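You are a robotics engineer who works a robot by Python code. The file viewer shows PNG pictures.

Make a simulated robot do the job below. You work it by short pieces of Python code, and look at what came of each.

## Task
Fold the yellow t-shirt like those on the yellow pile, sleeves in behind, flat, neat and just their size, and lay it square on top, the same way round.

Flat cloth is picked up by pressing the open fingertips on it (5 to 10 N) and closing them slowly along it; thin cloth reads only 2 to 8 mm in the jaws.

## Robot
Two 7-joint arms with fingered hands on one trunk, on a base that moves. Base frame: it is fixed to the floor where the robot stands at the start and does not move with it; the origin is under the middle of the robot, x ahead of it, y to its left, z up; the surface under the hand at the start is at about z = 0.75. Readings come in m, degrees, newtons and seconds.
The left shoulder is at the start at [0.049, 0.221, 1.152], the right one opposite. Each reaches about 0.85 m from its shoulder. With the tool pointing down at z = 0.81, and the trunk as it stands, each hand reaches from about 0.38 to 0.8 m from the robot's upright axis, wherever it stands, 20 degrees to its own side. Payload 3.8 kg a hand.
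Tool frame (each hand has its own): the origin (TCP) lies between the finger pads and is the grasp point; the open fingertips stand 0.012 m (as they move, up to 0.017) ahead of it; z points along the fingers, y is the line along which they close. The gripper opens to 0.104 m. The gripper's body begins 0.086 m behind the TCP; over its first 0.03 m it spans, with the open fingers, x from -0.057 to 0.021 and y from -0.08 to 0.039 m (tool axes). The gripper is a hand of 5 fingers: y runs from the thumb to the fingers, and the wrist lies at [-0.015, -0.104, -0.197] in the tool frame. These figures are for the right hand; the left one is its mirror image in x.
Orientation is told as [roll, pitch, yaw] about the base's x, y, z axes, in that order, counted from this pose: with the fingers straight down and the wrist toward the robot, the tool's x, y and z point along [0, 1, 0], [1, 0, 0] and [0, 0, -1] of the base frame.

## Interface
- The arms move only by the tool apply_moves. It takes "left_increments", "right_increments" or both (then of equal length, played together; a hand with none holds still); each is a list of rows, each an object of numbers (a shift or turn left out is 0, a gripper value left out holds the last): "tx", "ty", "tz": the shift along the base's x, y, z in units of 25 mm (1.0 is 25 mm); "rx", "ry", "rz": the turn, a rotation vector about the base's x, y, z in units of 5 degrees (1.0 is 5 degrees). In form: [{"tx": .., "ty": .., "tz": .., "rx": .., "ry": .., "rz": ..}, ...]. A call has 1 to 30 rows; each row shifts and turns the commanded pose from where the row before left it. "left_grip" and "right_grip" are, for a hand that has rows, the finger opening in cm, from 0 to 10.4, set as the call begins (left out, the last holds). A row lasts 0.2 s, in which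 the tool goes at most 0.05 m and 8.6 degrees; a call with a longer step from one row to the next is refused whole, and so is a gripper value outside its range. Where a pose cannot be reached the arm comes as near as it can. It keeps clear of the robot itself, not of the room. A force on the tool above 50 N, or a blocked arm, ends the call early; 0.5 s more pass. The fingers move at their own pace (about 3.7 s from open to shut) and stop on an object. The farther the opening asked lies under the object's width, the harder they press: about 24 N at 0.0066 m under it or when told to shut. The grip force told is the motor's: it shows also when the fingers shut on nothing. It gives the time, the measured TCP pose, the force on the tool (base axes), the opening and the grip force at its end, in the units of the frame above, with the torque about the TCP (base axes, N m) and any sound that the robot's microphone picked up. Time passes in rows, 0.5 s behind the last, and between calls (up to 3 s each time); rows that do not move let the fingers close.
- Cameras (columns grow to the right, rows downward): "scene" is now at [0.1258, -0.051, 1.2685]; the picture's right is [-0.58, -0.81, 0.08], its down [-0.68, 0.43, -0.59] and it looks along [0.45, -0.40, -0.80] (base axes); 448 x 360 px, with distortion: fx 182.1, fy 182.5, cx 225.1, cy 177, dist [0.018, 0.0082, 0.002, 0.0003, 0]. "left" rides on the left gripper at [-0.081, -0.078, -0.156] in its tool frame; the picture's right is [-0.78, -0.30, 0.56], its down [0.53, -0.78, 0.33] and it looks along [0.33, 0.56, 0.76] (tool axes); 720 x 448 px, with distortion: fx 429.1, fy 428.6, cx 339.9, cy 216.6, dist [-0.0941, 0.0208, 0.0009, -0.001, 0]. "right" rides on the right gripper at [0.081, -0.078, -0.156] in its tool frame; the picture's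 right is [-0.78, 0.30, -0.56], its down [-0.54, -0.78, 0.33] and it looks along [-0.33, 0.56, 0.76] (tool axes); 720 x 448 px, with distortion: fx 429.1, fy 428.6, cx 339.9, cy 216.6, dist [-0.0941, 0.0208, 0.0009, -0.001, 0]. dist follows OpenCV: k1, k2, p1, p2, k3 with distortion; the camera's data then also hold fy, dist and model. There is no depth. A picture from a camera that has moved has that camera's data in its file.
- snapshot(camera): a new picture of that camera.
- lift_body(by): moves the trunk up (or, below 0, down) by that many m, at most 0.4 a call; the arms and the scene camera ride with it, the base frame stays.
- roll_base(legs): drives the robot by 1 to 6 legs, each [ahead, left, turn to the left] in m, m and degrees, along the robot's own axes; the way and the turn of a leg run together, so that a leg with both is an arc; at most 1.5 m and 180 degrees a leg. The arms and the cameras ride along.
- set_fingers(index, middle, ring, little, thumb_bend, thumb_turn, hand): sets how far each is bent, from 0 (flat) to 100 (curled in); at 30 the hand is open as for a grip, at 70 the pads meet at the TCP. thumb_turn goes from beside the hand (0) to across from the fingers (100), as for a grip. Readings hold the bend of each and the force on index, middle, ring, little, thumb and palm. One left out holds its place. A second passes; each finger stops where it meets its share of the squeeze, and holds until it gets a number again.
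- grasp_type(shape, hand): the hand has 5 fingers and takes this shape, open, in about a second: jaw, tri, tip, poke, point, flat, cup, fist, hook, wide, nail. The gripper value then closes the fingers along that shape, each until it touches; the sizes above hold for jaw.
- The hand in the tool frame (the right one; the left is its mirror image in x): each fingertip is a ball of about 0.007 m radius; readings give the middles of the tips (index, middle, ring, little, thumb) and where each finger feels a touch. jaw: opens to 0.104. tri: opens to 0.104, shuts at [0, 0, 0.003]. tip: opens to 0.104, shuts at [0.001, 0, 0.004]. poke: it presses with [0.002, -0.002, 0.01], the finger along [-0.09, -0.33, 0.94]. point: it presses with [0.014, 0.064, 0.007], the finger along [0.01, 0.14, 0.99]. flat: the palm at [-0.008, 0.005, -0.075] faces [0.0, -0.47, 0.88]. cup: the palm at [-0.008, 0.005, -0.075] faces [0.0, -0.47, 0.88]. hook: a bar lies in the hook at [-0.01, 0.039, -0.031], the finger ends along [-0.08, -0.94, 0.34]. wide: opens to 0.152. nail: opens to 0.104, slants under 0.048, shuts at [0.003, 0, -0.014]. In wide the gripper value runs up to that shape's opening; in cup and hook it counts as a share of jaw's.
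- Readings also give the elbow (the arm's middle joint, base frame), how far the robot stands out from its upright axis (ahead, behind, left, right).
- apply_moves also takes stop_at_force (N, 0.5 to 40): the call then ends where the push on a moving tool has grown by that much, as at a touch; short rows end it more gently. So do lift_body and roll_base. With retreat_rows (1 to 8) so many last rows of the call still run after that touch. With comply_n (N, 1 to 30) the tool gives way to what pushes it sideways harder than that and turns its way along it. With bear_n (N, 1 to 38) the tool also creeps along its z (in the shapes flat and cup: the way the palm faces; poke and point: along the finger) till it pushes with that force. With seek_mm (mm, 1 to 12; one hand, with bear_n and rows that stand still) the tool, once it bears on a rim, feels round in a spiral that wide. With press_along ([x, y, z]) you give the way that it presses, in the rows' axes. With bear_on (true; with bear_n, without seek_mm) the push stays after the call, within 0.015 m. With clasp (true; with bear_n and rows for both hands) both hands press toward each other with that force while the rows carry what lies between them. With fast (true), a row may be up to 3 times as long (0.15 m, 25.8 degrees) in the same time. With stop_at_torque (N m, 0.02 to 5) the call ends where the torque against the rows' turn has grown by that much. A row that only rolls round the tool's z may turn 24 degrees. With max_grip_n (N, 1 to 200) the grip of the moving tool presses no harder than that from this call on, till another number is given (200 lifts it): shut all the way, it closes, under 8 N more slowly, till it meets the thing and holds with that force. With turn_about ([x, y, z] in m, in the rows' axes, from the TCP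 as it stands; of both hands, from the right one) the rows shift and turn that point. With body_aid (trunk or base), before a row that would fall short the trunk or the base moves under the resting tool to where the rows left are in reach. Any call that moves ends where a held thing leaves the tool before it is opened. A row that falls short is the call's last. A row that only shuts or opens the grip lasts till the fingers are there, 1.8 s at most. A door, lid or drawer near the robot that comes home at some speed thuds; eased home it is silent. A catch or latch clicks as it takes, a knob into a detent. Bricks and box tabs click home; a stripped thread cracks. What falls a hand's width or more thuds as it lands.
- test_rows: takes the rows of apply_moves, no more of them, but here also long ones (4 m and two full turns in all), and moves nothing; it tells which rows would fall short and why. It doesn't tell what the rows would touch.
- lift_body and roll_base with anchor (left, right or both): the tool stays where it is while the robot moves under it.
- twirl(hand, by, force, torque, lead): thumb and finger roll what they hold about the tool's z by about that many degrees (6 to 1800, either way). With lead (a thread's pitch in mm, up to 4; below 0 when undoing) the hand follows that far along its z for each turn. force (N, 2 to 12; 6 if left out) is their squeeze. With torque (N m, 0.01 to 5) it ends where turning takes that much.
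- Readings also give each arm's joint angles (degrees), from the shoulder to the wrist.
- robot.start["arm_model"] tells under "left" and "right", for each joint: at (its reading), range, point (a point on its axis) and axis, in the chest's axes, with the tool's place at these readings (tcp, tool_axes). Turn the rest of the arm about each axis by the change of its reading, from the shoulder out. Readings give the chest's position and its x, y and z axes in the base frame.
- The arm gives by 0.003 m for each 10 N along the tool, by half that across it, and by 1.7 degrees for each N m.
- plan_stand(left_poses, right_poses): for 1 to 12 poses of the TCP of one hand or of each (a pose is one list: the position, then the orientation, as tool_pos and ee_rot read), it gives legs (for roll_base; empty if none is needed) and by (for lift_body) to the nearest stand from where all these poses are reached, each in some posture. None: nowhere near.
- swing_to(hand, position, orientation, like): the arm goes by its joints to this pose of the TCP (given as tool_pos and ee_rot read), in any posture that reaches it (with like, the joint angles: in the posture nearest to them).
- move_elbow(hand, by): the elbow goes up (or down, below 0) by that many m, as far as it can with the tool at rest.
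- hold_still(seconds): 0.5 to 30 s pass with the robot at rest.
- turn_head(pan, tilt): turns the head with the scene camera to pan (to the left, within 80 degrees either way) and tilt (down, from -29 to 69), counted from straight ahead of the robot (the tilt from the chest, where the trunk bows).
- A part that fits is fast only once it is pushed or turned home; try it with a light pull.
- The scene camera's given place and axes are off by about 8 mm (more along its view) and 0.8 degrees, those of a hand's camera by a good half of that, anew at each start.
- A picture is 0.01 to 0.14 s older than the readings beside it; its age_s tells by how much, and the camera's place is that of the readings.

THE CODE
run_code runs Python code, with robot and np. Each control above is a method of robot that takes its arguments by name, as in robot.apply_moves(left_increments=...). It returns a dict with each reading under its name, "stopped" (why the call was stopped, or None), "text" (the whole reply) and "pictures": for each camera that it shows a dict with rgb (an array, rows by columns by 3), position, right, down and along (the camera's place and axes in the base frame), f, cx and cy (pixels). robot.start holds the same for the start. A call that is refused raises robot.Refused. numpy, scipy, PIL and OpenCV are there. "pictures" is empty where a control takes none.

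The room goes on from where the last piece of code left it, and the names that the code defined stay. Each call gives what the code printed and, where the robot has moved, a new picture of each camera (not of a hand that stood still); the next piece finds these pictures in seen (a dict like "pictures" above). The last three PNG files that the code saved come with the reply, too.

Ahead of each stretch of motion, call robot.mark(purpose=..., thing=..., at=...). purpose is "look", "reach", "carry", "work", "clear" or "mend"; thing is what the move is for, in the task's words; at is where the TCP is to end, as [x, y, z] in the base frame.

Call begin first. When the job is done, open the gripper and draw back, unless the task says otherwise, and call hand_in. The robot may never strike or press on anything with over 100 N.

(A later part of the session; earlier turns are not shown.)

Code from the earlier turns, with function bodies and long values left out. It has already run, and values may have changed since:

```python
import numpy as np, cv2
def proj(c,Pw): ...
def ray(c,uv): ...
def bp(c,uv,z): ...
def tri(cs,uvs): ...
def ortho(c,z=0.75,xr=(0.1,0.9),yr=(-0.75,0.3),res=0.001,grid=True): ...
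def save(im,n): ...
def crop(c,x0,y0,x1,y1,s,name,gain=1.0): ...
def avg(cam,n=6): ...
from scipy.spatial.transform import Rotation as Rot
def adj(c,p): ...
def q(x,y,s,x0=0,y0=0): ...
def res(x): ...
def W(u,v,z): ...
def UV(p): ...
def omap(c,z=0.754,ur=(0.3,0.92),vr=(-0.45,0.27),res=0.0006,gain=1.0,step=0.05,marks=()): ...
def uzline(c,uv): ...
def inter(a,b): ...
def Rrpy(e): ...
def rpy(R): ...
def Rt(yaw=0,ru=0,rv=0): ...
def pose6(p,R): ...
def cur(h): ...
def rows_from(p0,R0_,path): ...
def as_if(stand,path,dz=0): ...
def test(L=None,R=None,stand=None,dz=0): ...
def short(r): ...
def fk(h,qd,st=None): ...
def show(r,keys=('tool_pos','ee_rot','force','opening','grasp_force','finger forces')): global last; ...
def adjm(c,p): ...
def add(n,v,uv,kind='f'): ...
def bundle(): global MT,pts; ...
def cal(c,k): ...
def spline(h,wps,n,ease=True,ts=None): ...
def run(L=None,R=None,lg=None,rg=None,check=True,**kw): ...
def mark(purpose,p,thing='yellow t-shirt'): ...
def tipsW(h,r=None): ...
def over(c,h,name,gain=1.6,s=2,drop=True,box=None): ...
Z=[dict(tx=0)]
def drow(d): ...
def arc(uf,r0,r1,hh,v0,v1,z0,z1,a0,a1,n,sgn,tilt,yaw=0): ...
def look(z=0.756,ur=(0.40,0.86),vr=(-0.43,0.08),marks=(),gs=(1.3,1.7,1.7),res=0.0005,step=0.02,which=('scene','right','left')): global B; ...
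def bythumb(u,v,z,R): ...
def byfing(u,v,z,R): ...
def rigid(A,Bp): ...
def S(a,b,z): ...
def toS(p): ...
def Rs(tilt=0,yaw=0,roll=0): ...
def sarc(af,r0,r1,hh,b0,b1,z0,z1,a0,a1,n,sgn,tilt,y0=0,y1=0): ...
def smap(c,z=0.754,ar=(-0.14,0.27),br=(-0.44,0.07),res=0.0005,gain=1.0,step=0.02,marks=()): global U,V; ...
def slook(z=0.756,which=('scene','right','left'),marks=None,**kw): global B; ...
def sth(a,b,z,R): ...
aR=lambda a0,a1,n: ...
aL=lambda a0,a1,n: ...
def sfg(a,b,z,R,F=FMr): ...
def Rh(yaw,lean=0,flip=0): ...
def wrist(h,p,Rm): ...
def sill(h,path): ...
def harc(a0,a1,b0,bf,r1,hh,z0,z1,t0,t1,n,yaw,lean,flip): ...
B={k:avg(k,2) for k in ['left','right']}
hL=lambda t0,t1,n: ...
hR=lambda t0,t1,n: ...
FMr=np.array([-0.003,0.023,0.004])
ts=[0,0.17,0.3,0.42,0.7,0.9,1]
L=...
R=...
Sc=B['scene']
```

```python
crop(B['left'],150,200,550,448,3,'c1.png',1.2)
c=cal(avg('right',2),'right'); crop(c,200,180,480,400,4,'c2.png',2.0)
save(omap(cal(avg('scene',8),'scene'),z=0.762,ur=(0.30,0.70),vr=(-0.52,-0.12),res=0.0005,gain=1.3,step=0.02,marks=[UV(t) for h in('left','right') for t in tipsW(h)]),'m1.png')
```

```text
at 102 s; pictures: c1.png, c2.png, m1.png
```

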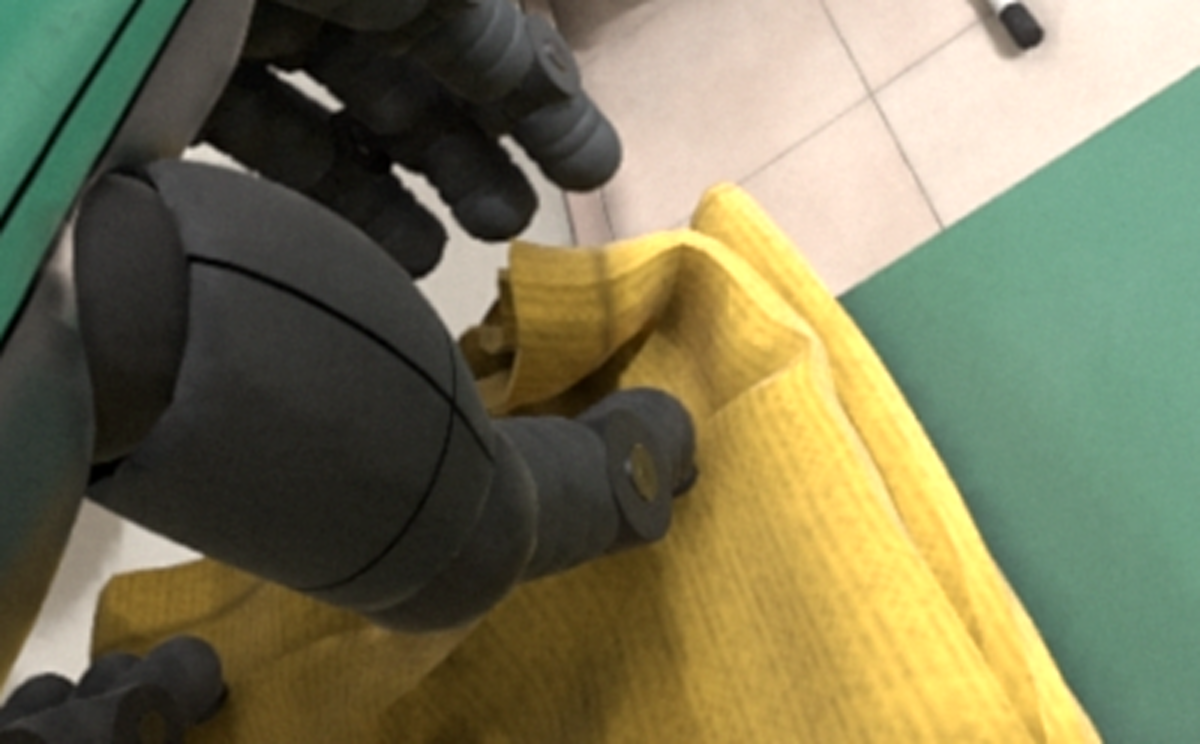

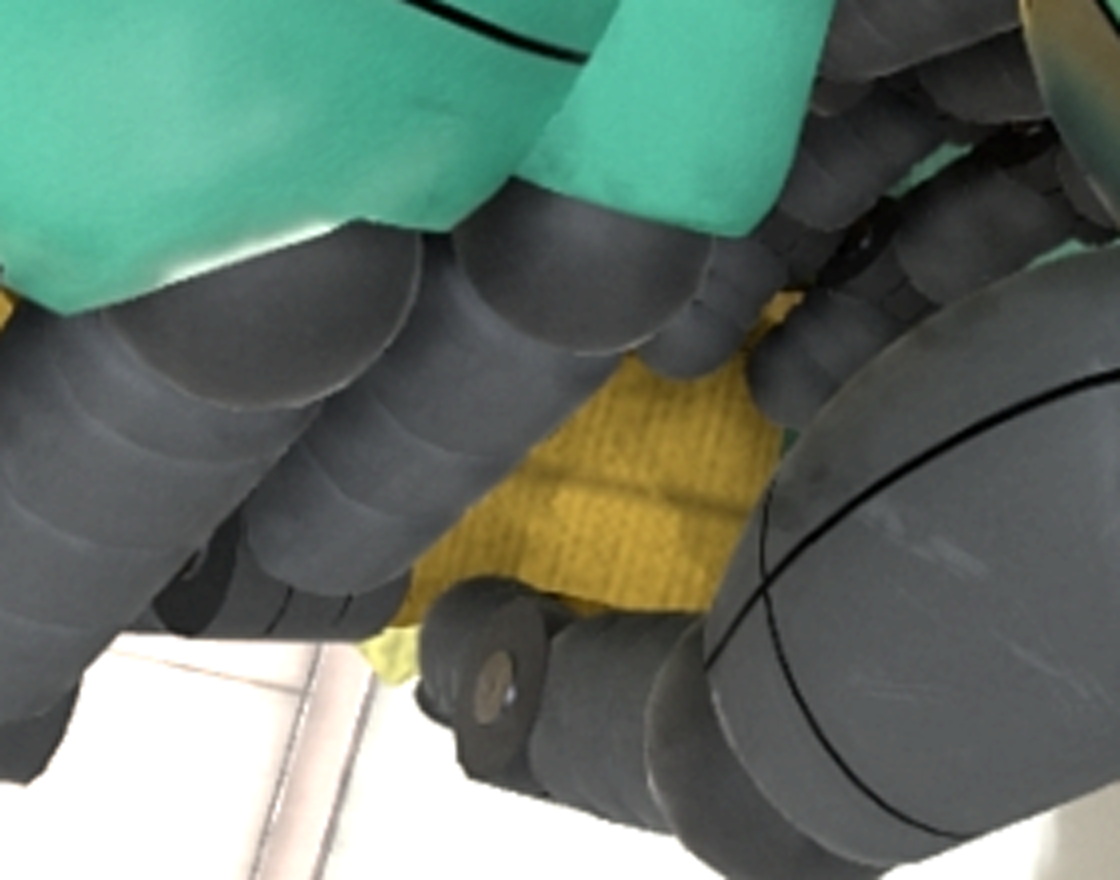

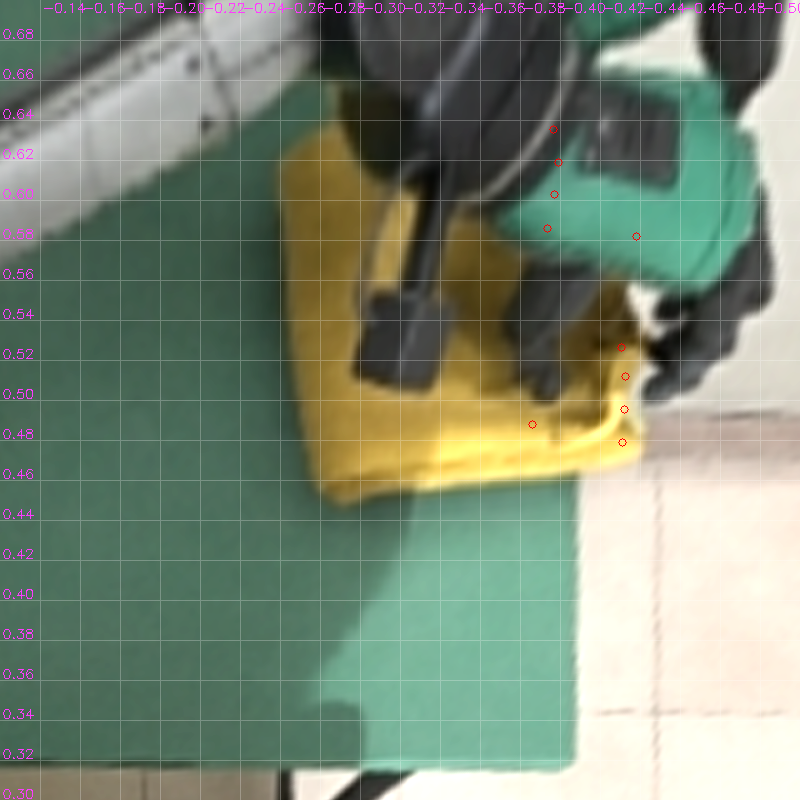

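```python
Sc=cal(avg('scene',10),'scene'); crop(Sc,290,170,340,215,20,'c1.png',1.1)
for nm,xy in dict(top=(511,243),kink=(685,232),kink2=(810,335),tailbase=(500,412),mid=(380,720),sh=(722,183)).items():
    print(nm,[UV(bp(B['left'],[q(*xy,3,150,200)],z)[0]).round(3)[:2] for z in (0.76,0.775,0.79,0.805)])
for p in [(0.500,-0.422,0.795),(0.51,-0.43,0.785),(0.49,-0.415,0.805)]:
    print(p,((proj(Sc,W(*p))-[290,170]+0.5)*20).round())
print(UV(tipsW('left')).round(3),UV(tipsW('right')).round(3))
```

```text
top [array([ 0.52 , -0.469]), array([ 0.51 , -0.452]), array([ 0.501, -0.435]), array([ 0.491, -0.418])]
kink [array([ 0.482, -0.444]), array([ 0.476, -0.429]), array([ 0.47 , -0.415]), array([ 0.464, -0.4  ])]
kink2 [array([ 0.467, -0.409]), array([ 0.462, -0.398]), array([ 0.458, -0.386]), array([ 0.453, -0.375])]
tailbase [array([ 0.529, -0.431]), array([ 0.519, -0.418]), array([ 0.508, -0.404]), array([ 0.498, -0.391])]
mid [array([ 0.563, -0.386]), array([ 0.55 , -0.377]), array([ 0.536, -0.367]), array([ 0.523, -0.358])]
sh [array([ 0.472, -0.449]), array([ 0.467, -0.434]), array([ 0.462, -0.419]), array([ 0.457, -0.404])]
(0.5, -0.422, 0.795) [626. 370.]
(0.51, -0.43, 0.785) [637. 352.]
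(0.49, -0.415, 0.805) [621. 390.]
[[ 0.479 -0.431  0.799]
 [ 0.495 -0.432  0.798]
 [ 0.512 -0.433  0.803]
 [ 0.527 -0.43   0.814]
 [ 0.488 -0.386  0.785]] [[ 0.586 -0.394  0.782]
 [ 0.603 -0.397  0.783]
 [ 0.619 -0.399  0.786]
 [ 0.636 -0.397  0.798]
 [ 0.582 -0.438  0.798]]
at 102 s; pictures: c1.png
```

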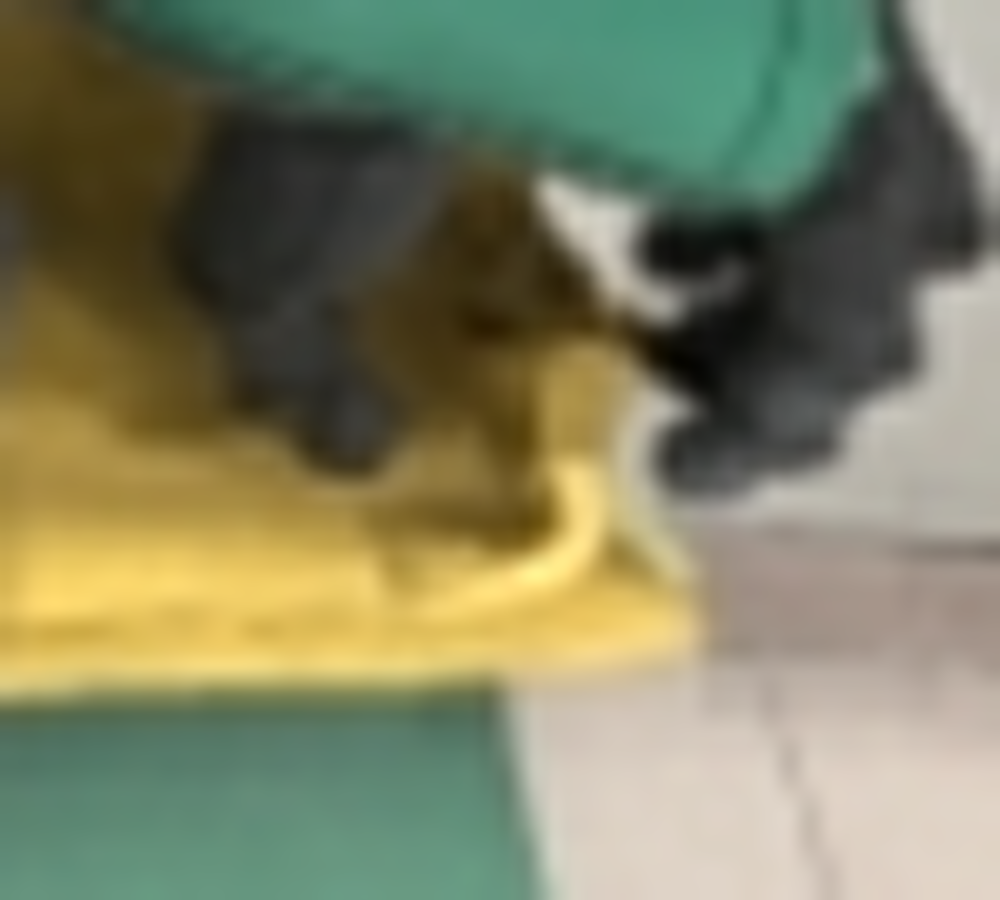

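```python
FMr=np.array([-0.003,0.023,0.004])
def tfg(u,v,z,R,F=FMr): return (W(u,v,z)-R@F,R)
Rp=Rh(84,0,-18)
R=spline('right',[tfg(0.592,-0.380,0.783,Rp),tfg(0.592,-0.374,0.766,Rp)],5)
mark('mend',R[-1][0],'hem corner of the yellow t-shirt')
r=run(None,R)
r=robot.apply_moves(right_increments=Z*5,bear_n=4,bear_on=True,press_along=[0,0,-1]); show(r); print(UV(tipsW('right')).round(3))
L=spline('left',[bythumb(0.502,-0.402,0.788,Rh(-86,0,-20)),bythumb(0.499,-0.425,0.786,Rh(-86,0,-23)),bythumb(0.490,-0.450,0.777,Rh(-86,0,-26)),bythumb(0.486,-0.466,0.768,Rh(-86,0,-28))],11,ease=False)
mark('mend',L[-1][0],'hem corner of the yellow t-shirt')
r=run(L,None)
c=cal(avg('left',2),'left'); crop(c,150,150,550,448,3,'c1.png',1.2)
Sc=cal(avg('scene',6),'scene'); crop(Sc,240,120,360,220,9,'c2.png',1.2)
```

```text
t 103.1 stopped None
left uvz [ 0.4869 -0.4072  0.7956] rot [-1.1, -17.9, -108.6] F [-0.1, 0.5, 0.2] open 0.0308 gf 0.0 ff [0.0, 0.0, 0.0, 0.0, 0.1, 0.1]
right uvz [ 0.5842 -0.3935  0.7771] rot [-1.8, 18.0, 61.0] F [-0.2, -1.0, -0.1] open 0.0315 gf 0.0 ff [0.0, 0.0, 0.1, 0.0, 0.1, 0.1]
t 104.6 stopped None
left uvz [ 0.4865 -0.4071  0.7959] rot [-1.1, -17.9, -108.6] F [0.1, 0.5, 0.2] open 0.0308 gf 0.1 ff [0.0, 0.0, 0.1, 0.0, 0.0, 0.0]
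right uvz [ 0.5846 -0.3924  0.7722] rot [-1.8, 17.8, 61.0] F [-0.7, -0.2, 3.4] open 0.0315 gf 0.1 ff [0.0, 0.0, 0.0, 0.0, 0.0, 0.0]
[[ 0.584 -0.372  0.761]
 [ 0.6   -0.375  0.762]
 [ 0.617 -0.377  0.765]
 [ 0.633 -0.374  0.777]
 [ 0.58  -0.416  0.777]]
t 107.3 stopped None
left uvz [ 0.4851 -0.4855  0.782 ] rot [-2.6, -27.9, -108.3] F [0.0, 0.8, 0.5] open 0.0308 gf 0.1 ff [0.1, 0.0, 0.0, 0.0, 0.0, 0.1]
right uvz [ 0.5847 -0.3928  0.7722] rot [-1.8, 17.8, 61.0] F [-1.3, -0.9, 3.9] open 0.0323 gf 0.1 ff [0.0, 0.1, 0.0, 0.0, 0.0, 0.1]
at 107 s; pictures: scene, right, left, c1.png, c2.png
```

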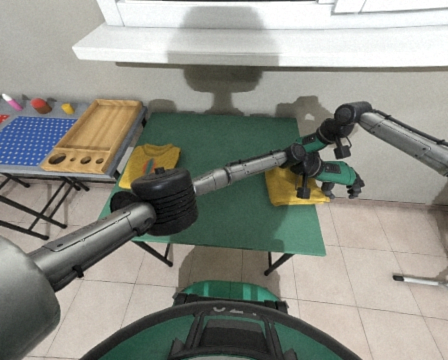

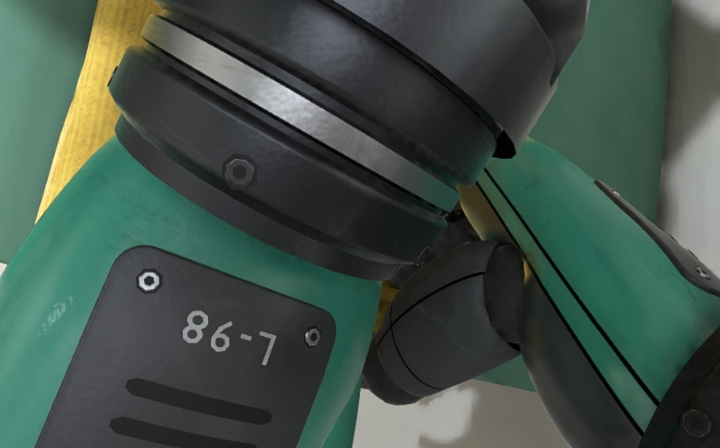

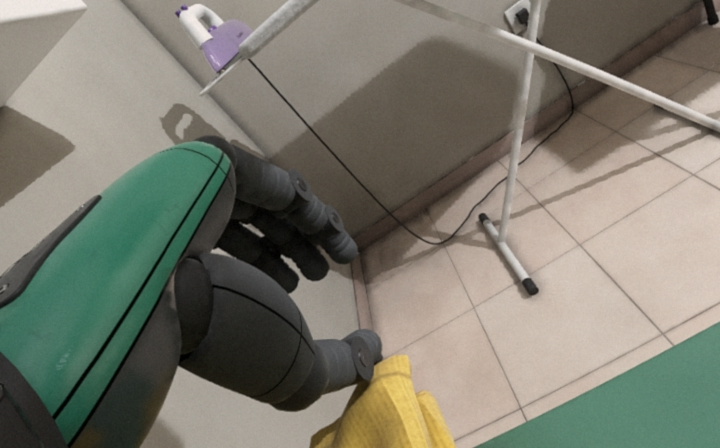

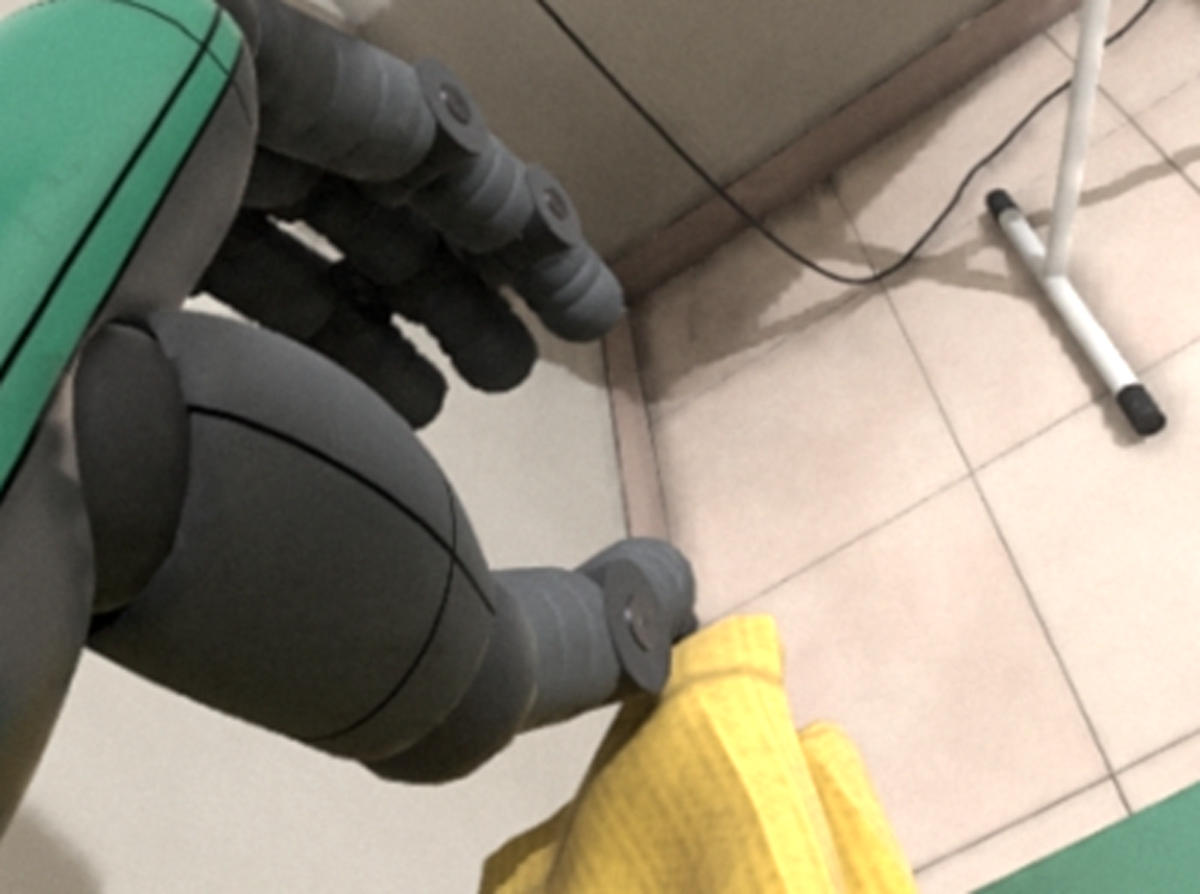

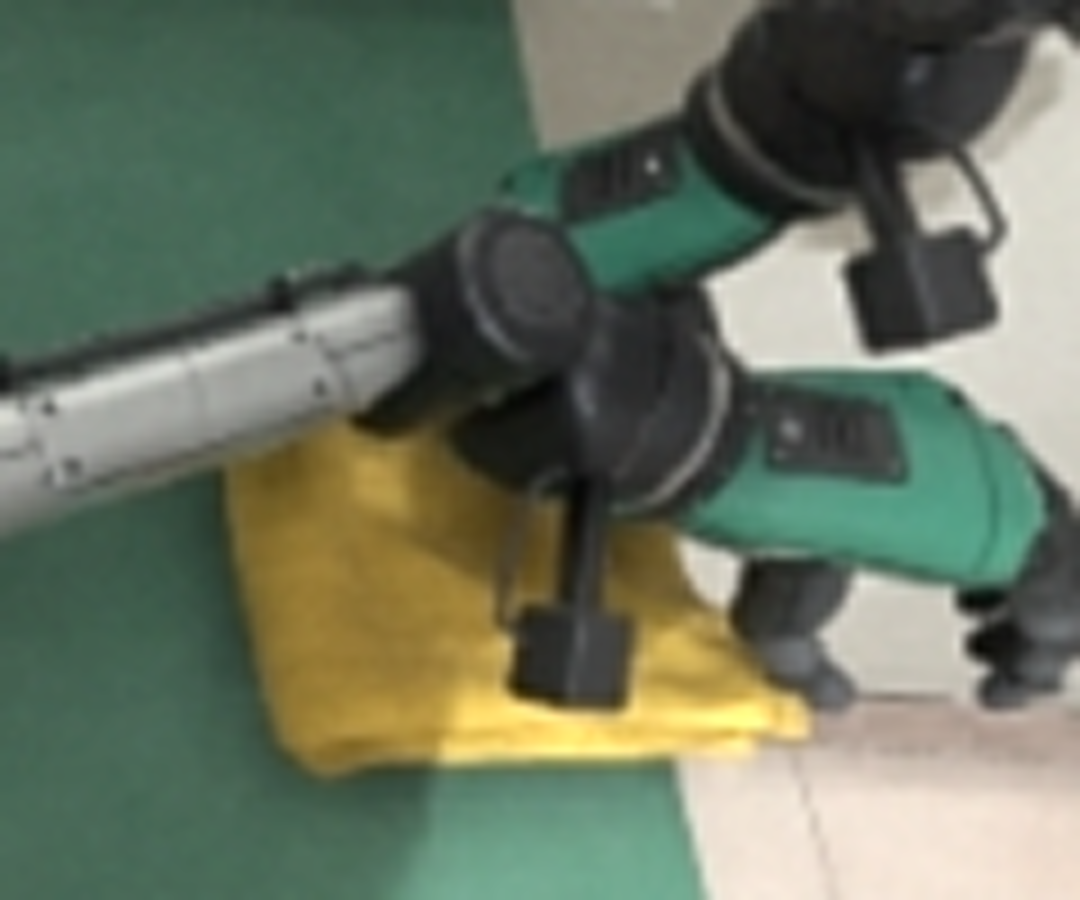

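```python
L=spline('left',[(W(0.478,-0.485,0.815),Rh(-86,0,-27)),(W(0.45,-0.36,0.86),Rh(-72,0,-20)),(W(0.41,-0.06,0.89),Rt(yaw=-30,rv=-10))],16,ts=[0,0.16,0.45,1])
R=spline('right',[(W(0.584,-0.393,0.795),Rp),(W(0.582,-0.392,0.805),Rh(80,0,-10)),(W(0.555,-0.375,0.825),Rt(yaw=65))],16,ts=[0,0.2,0.5,1])
print(sill('right',R))
mark('clear',L[-1][0])
r=run(L,R,4.5,8.0)
look(z=0.765,ur=(0.40,0.70),vr=(-0.50,-0.2),res=0.0003,which=('scene','right'))
crop(B['scene'],240,130,350,220,10,'c1.png',1.2)
```

```text
[0.112 0.11  0.108 0.107 0.109 0.112 0.115 0.119 0.123 0.128 0.134 0.14
 0.147 0.153 0.158 0.162]
NOT RUN: left hand would fall short: row 14, 15, 16 (row 14: joint 4 at its end (1 is at the shoulder); short by 0.026 m and 4.0 degrees; the last pose is in reach with the trunk moved by 0.05 m; with body_aid the robot looks for a place from which the rows are in reach)
at 107 s; pictures: scene, m_scene.png, m_right.png, c1.png
```

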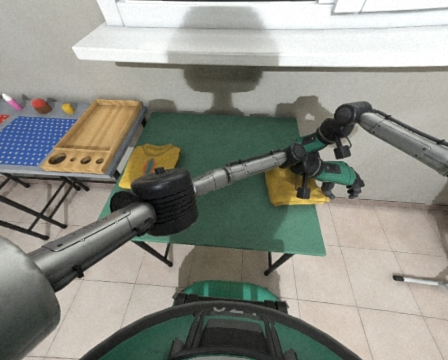

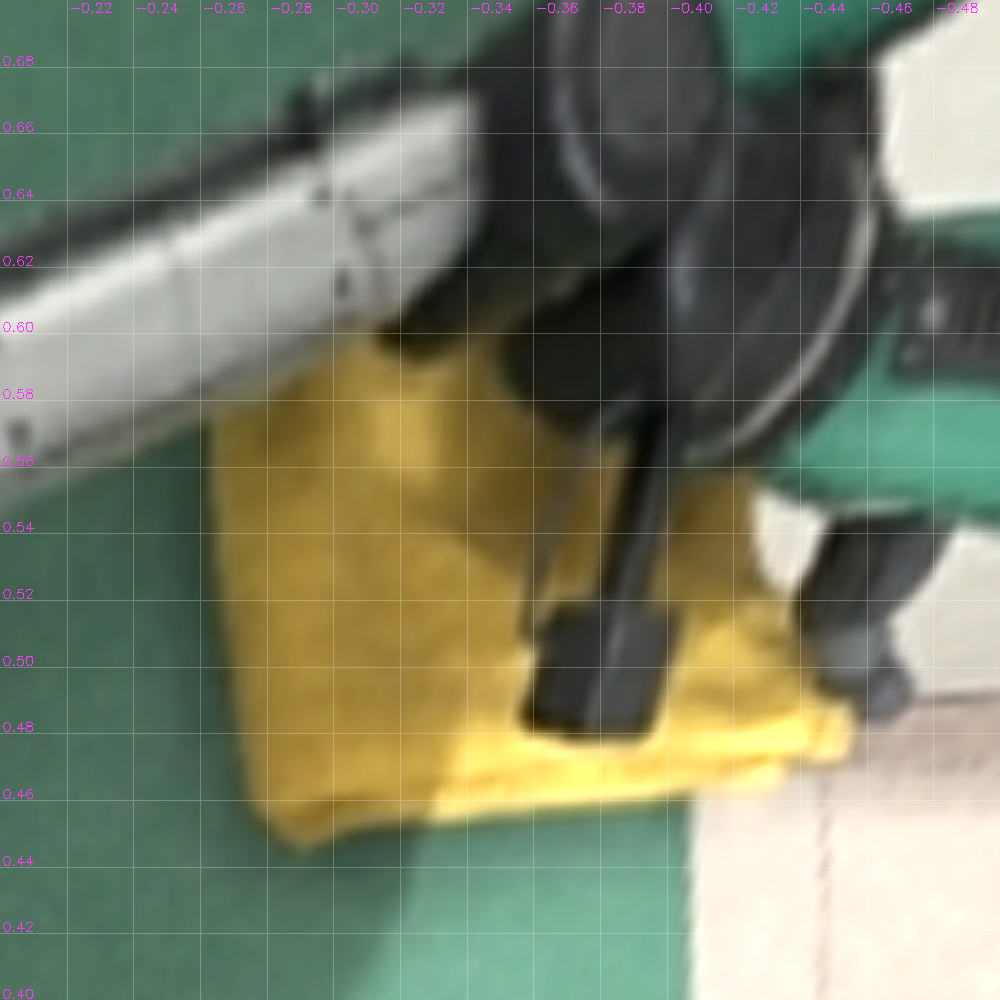

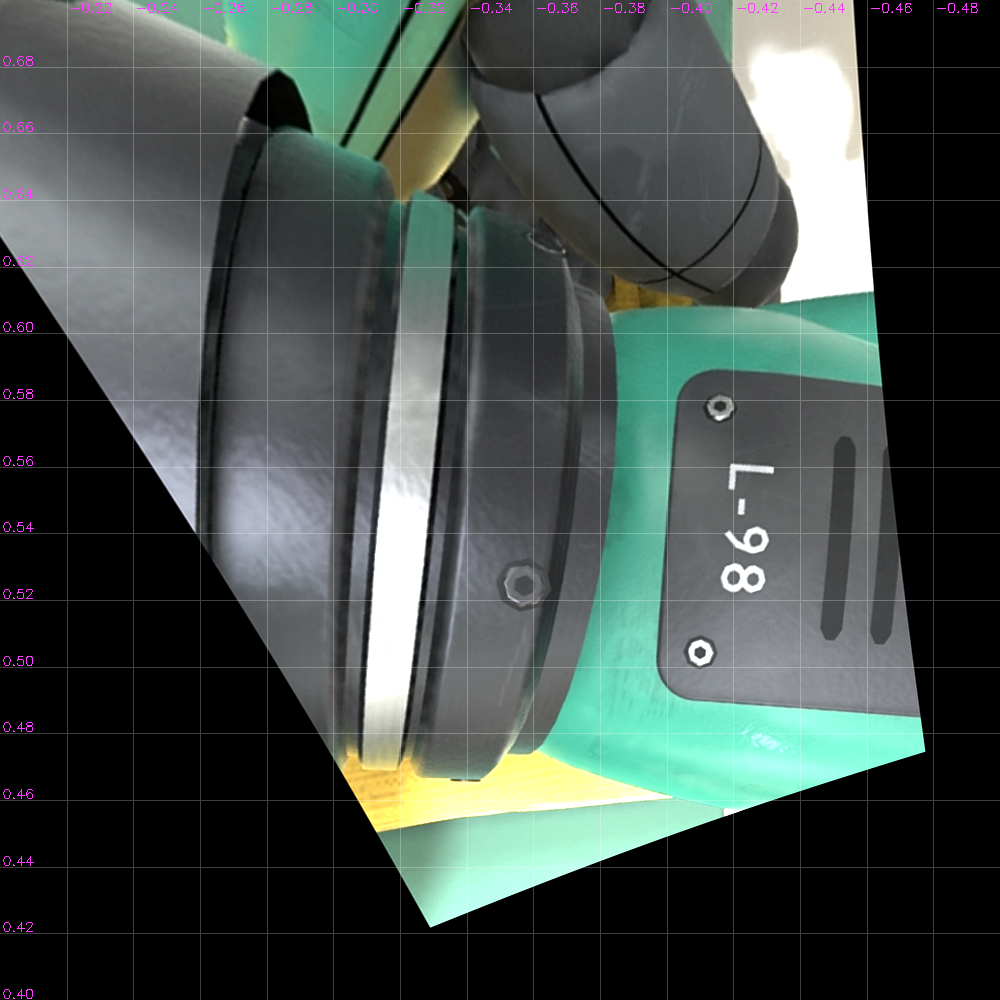

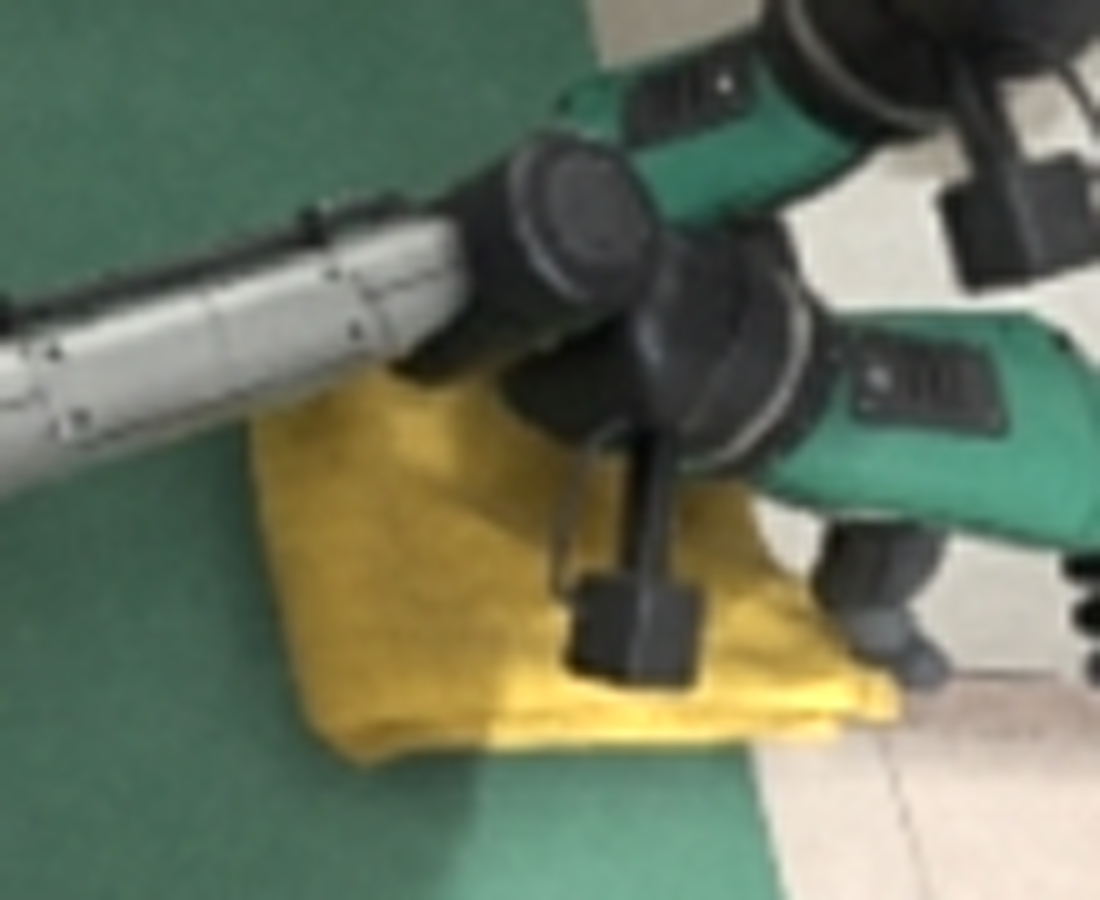

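```python
L=spline('left',[(W(0.478,-0.485,0.812),Rh(-86,0,-27)),(W(0.465,-0.36,0.85),Rh(-72,0,-20)),(W(0.48,-0.06,0.86),Rt(yaw=-35,rv=-8))],16,ts=[0,0.16,0.45,1])
mark('clear',L[-1][0])
r=run(L,R,4.5,8.0)
if r:
    look(z=0.765,ur=(0.40,0.70),vr=(-0.50,-0.2),res=0.0003,which=('scene','right'))
    crop(B['scene'],240,130,350,220,10,'c1.png',1.2)
```

```text
t 111.1 stopped None
left uvz [ 0.4801 -0.0597  0.8601] rot [4.8, -6.5, -50.2] F [0.2, -0.1, -0.1] open 0.0426 gf 0.1 ff [0.1, 0.0, 0.0, 0.1, 0.0, 0.1]
right uvz [ 0.5548 -0.3755  0.8228] rot [-0.3, 0.0, 49.9] F [-0.4, -0.3, -0.4] open 0.0813 gf 0.0 ff [0.0, 0.1, 0.1, 0.1, 0.1, 0.1]
at 111 s; pictures: scene, right, left, m_scene.png, m_right.png, c1.png
```

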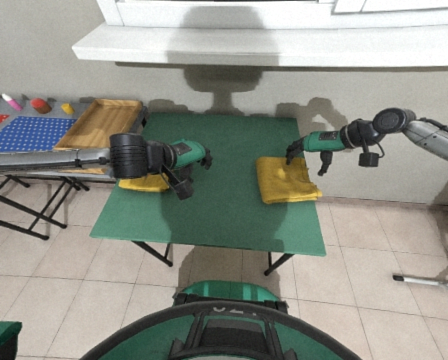

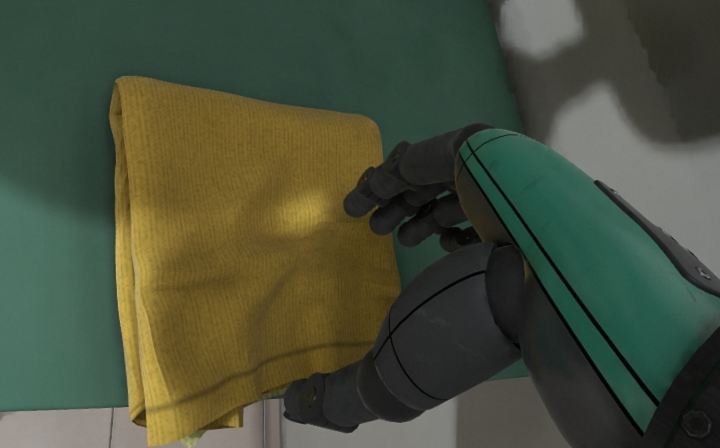

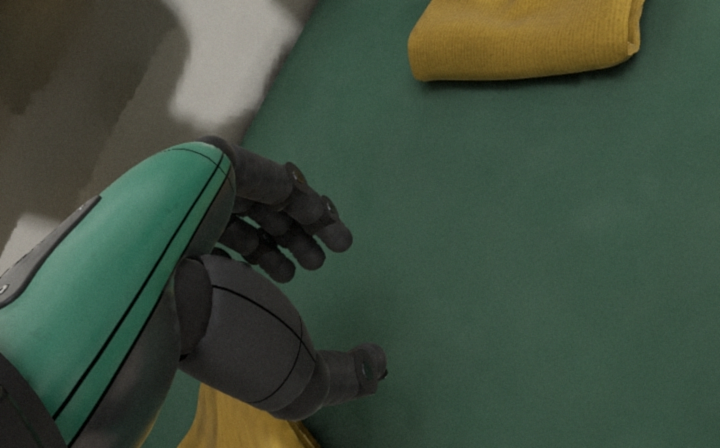

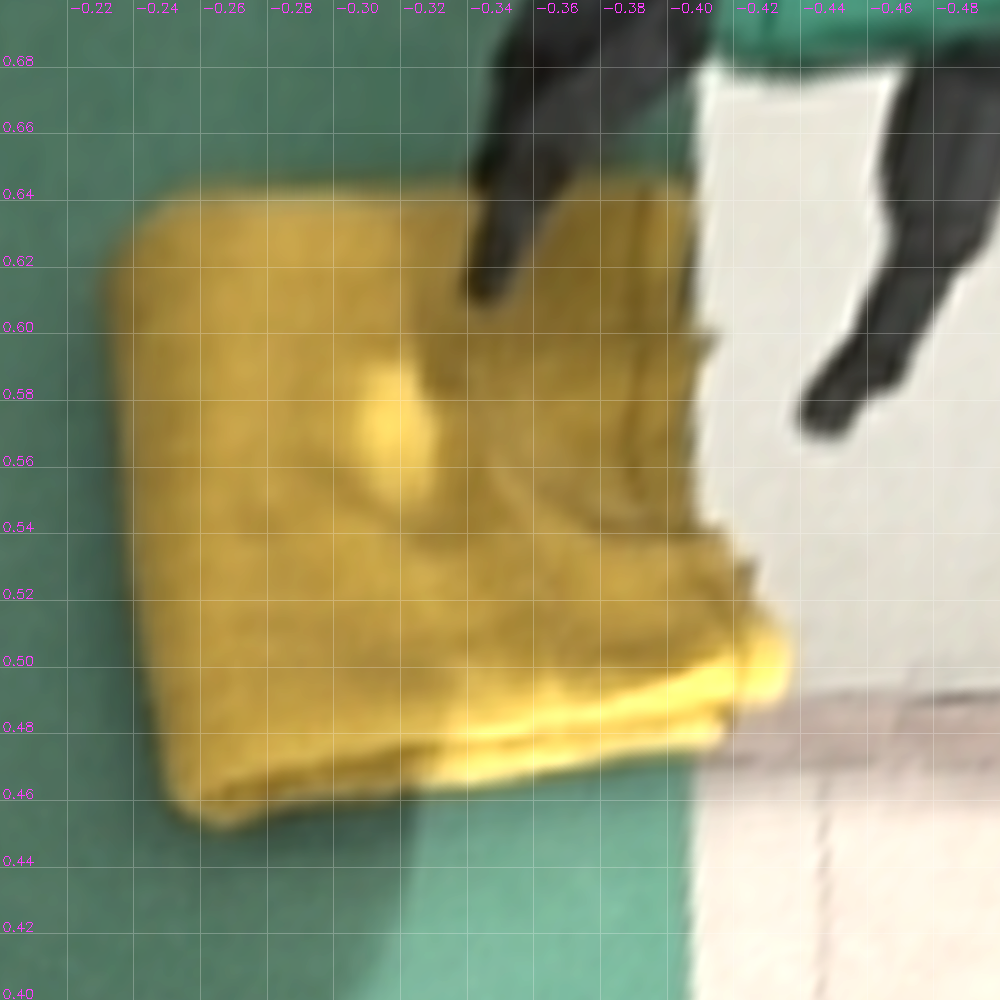

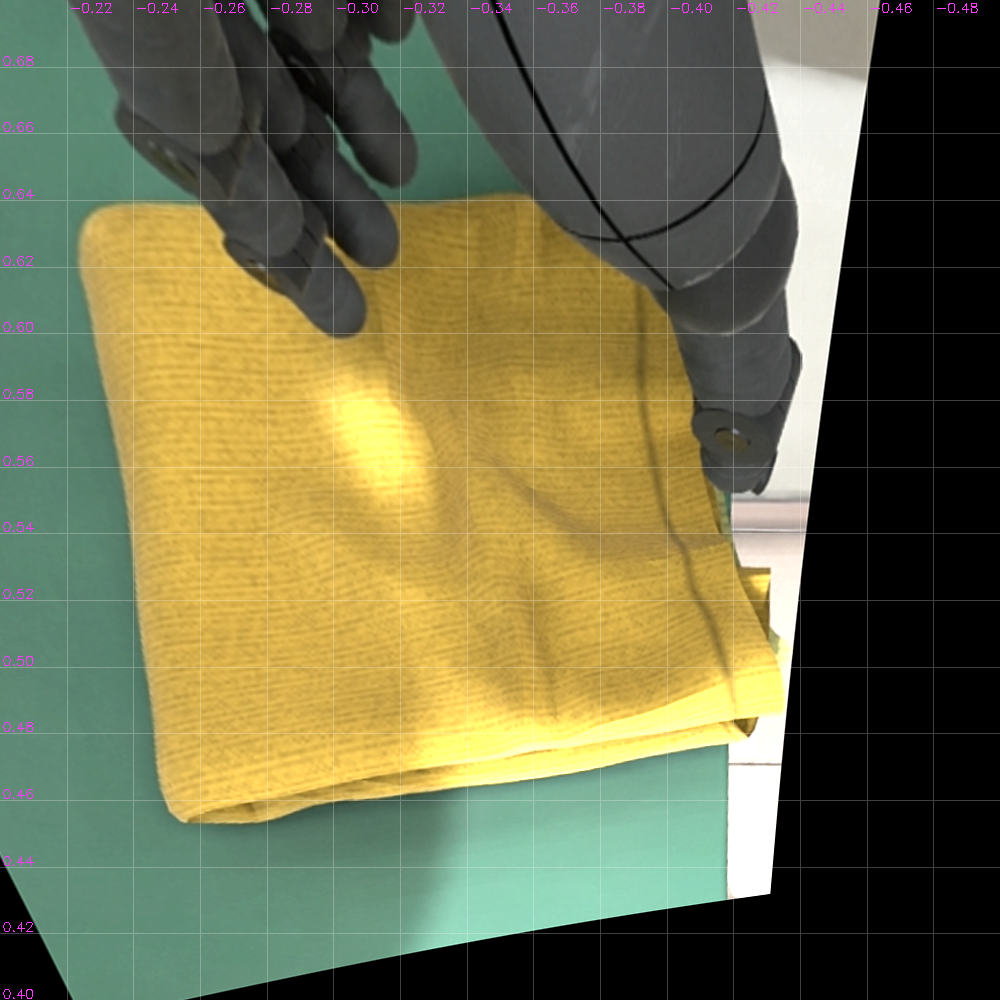

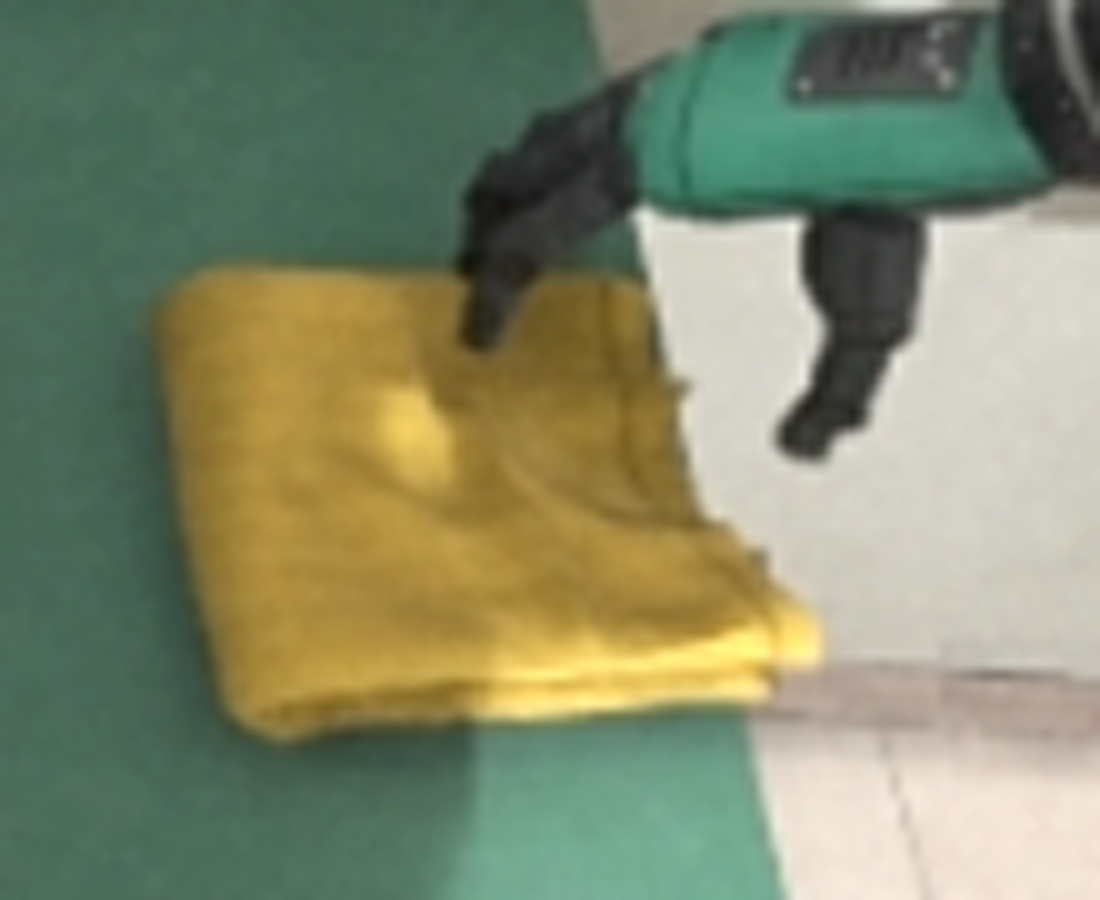

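```python
def Rg(h,rv,sp=25):
    return Rt(rv=rv)@Rot.from_euler('y',sp if h=='right' else -sp,degrees=True).as_matrix()
def pair(u,vc,z,rv,sp=25,half=0.052): return (W(u,vc+half,z),Rg('left',rv,sp)),(W(u,vc-half,z),Rg('right',rv,sp))
def both(lst): return [a for a,b in lst],[b for a,b in lst]
vc=-0.09
for u0,v0 in ((-0.06,-0.09),(-0.10,-0.09),(-0.14,-0.09),(-0.18,-0.09)):
  for rv in (-45,-55):
    Lq,Rq=both([pair(0.36,vc,0.85,-20,half=0.15),pair(0.255,vc,0.78,rv,half=0.07),pair(0.25,vc,0.762,rv),pair(0.305,vc,0.765,rv),pair(0.34,vc,0.87,-25),pair(0.41,vc,0.98,-10)])
    Lq=[(W(u0+0.42,v0+0.13,0.86),Rt(yaw=-35,rv=-8))]+Lq; Rq=[(W(u0+0.45,v0-0.05,0.8),Rt(yaw=-30))]+Rq
    print(u0,rv,short(test(Lq,Rq,stand=(u0,v0,0))))
for u0,v0 in ((-0.04,0.124),(0.0,0.124),(0.0,0.05)):
    Lq,Rq=both([pair(u0+0.47,v0,0.90,-10,half=0.13),pair(0.47,0.124,0.98,-10),pair(0.56,0.124,0.92,0),pair(0.62,0.124,0.84,8),pair(0.645,0.124,0.81,12)])
    print(u0,v0,short(test(Lq,Rq,stand=(u0,v0,0))),sill('right',Rq))
```

```text
-0.06 -45 every row is in reach
-0.06 -55 left hand would fall short: row 4, 5 (row 4: the arm would meet the robot's body; short by 0.025 m and 0.0 degrees; another posture of the arm reaches the last pose; with body_aid the robot looks for a place from which the rows are in reach)
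right hand would fall short: row 4, 5 (row 4: the arm would meet the robot's body; short by 0.021 m and 0.0 degrees; another posture of the arm reaches the last pose; with body_aid the robot looks for a place from which the rows are in reach)
-0.1 -45 every row is in reach
-0.1 -55 left hand would fall short: row 4 (row 4: the arm would meet the robot's body; short by 0.011 m and 0.0 degrees; another posture of the arm reaches the last pose; with body_aid the robot looks for a place from which the rows are in reach)
right hand would fall short: row 4 (row 4: the arm would meet the robot's body; short by 0.008 m and 0.0 degrees; another posture of the arm reaches the last pose; with body_aid the robot looks for a place from which the rows are in reach)
-0.14 -45 every row is in reach
-0.14 -55 every row is in reach
-0.18 -45 every row is in reach
-0.18 -55 every row is in reach
-0.04 0.124 every row is in reach [0.387 0.351 0.229 0.145 0.115]
0.0 0.124 every row is in reach [0.347 0.351 0.229 0.145 0.115]
0.0 0.05 every row is in reach [0.347 0.351 0.229 0.145 0.115]
at 111 s; pictures: scene
```

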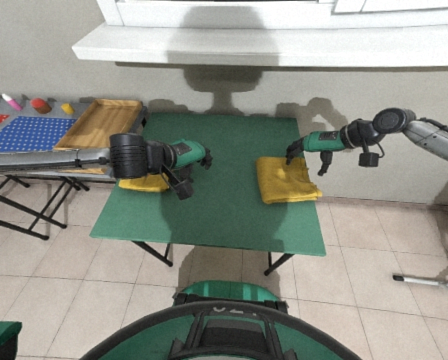

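```python
mark('reach',W(0.549,-0.318,0.768))
r=robot.roll_base(legs=[[-0.15,0.068,0]],anchor='right'); show(r); print(UV(np.array(r['robot x, y, heading'][:2]+[0])),r['robot x, y, heading'])
def slide(n=24):
    out=[]
    for s in np.arange(1,n+1)/n:
        e=0.5*s+0.5*(0.5-0.5*np.cos(np.pi*s))
        u=0.549+(0.3785-0.549)*(0.4*e+0.6*e*e); v=-0.318+(-0.10+0.318)*(1.5*e-0.5*e*e)
        out.append((W(u,v,0.768),Rt(yaw=66-96*e)))
    return out
R=spline('right',[(W(0.550,-0.325,0.805),Rt(yaw=66)),(W(0.549,-0.318,0.774),Rt(yaw=66))],8)
L=spline('left',[(W(0.32,0.13,0.84),Rt(yaw=-22,rv=-22))],8)
print(short(test(L+[L[-1]]*8,R+slide()[2::3])))
```

```text
t 115.1 stopped None
left uvz [0.33   0.0064 0.8596] rot [4.8, -6.4, -50.3] F [0.4, 0.0, -0.1] open 0.0426 gf 0.0 ff [0.0, 0.0, 0.1, 0.0, 0.0, 0.0]
right uvz [ 0.5549 -0.3762  0.8228] rot [-0.1, 0.0, 49.8] F [-0.5, -0.4, -0.2] open 0.0813 gf 0.0 ff [0.0, 0.1, 0.0, 0.0, 0.0, 0.0]
[-0.09072143 -0.10515038  0.        ] [-0.1147, -0.0783, -14.3]
every row is in reach
at 115 s; pictures: scene, left
```

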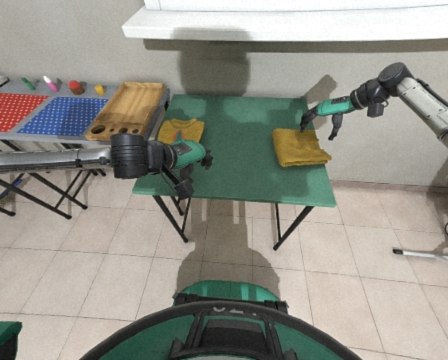

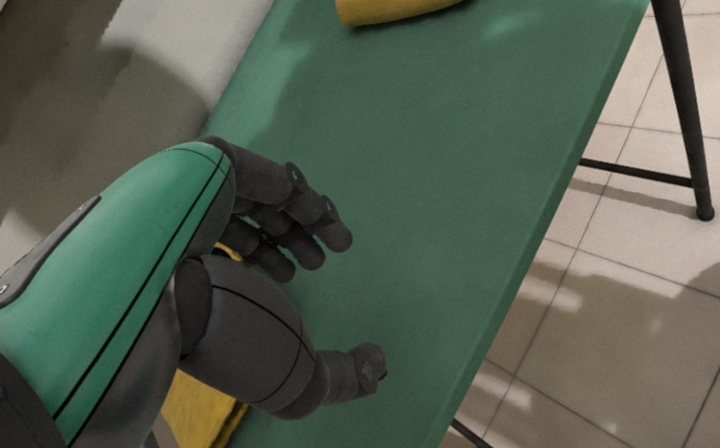

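```python
r=run(L,R,6.5,None)
r=robot.apply_moves(right_increments=Z*6,bear_n=4); show(r); print(UV(tipsW('right')).round(4))
c=cal(avg('right',2),'right'); save(omap(c,z=0.761,ur=(0.40,0.70),vr=(-0.50,-0.2),res=0.0003,gain=1.6,step=0.02),'m1.png')
```

```text
t 117.3 stopped None
left uvz [0.3194 0.1301 0.8397] rot [8.6, -20.3, -38.6] F [0.7, -0.4, -0.4] open 0.0657 gf 0.0 ff [0.1, 0.0, 0.0, 0.0, 0.0, 0.1]
right uvz [ 0.5487 -0.3178  0.7742] rot [-0.1, 0.1, 51.0] F [-0.6, -0.3, 0.2] open 0.0813 gf 0.0 ff [0.0, 0.0, 0.0, 0.1, 0.0, 0.0]
t 118.7 stopped None
left uvz [0.3192 0.1298 0.84  ] rot [8.6, -20.3, -38.6] F [0.6, -0.2, -0.6] open 0.0657 gf 0.1 ff [0.0, 0.1, 0.0, 0.0, 0.0, 0.0]
right uvz [ 0.5489 -0.3178  0.7669] rot [-0.1, 0.0, 51.0] F [-0.9, -0.3, 2.1] open 0.0813 gf 0.2 ff [0.0, 0.0, 0.1, 0.0, 0.0, 0.0]
[[ 0.5629 -0.272   0.7631]
 [ 0.578  -0.2789  0.7627]
 [ 0.5941 -0.285   0.7662]
 [ 0.6065 -0.2918  0.7811]
 [ 0.5293 -0.3606  0.7645]]
at 119 s; pictures: scene, right, left, m1.png
```

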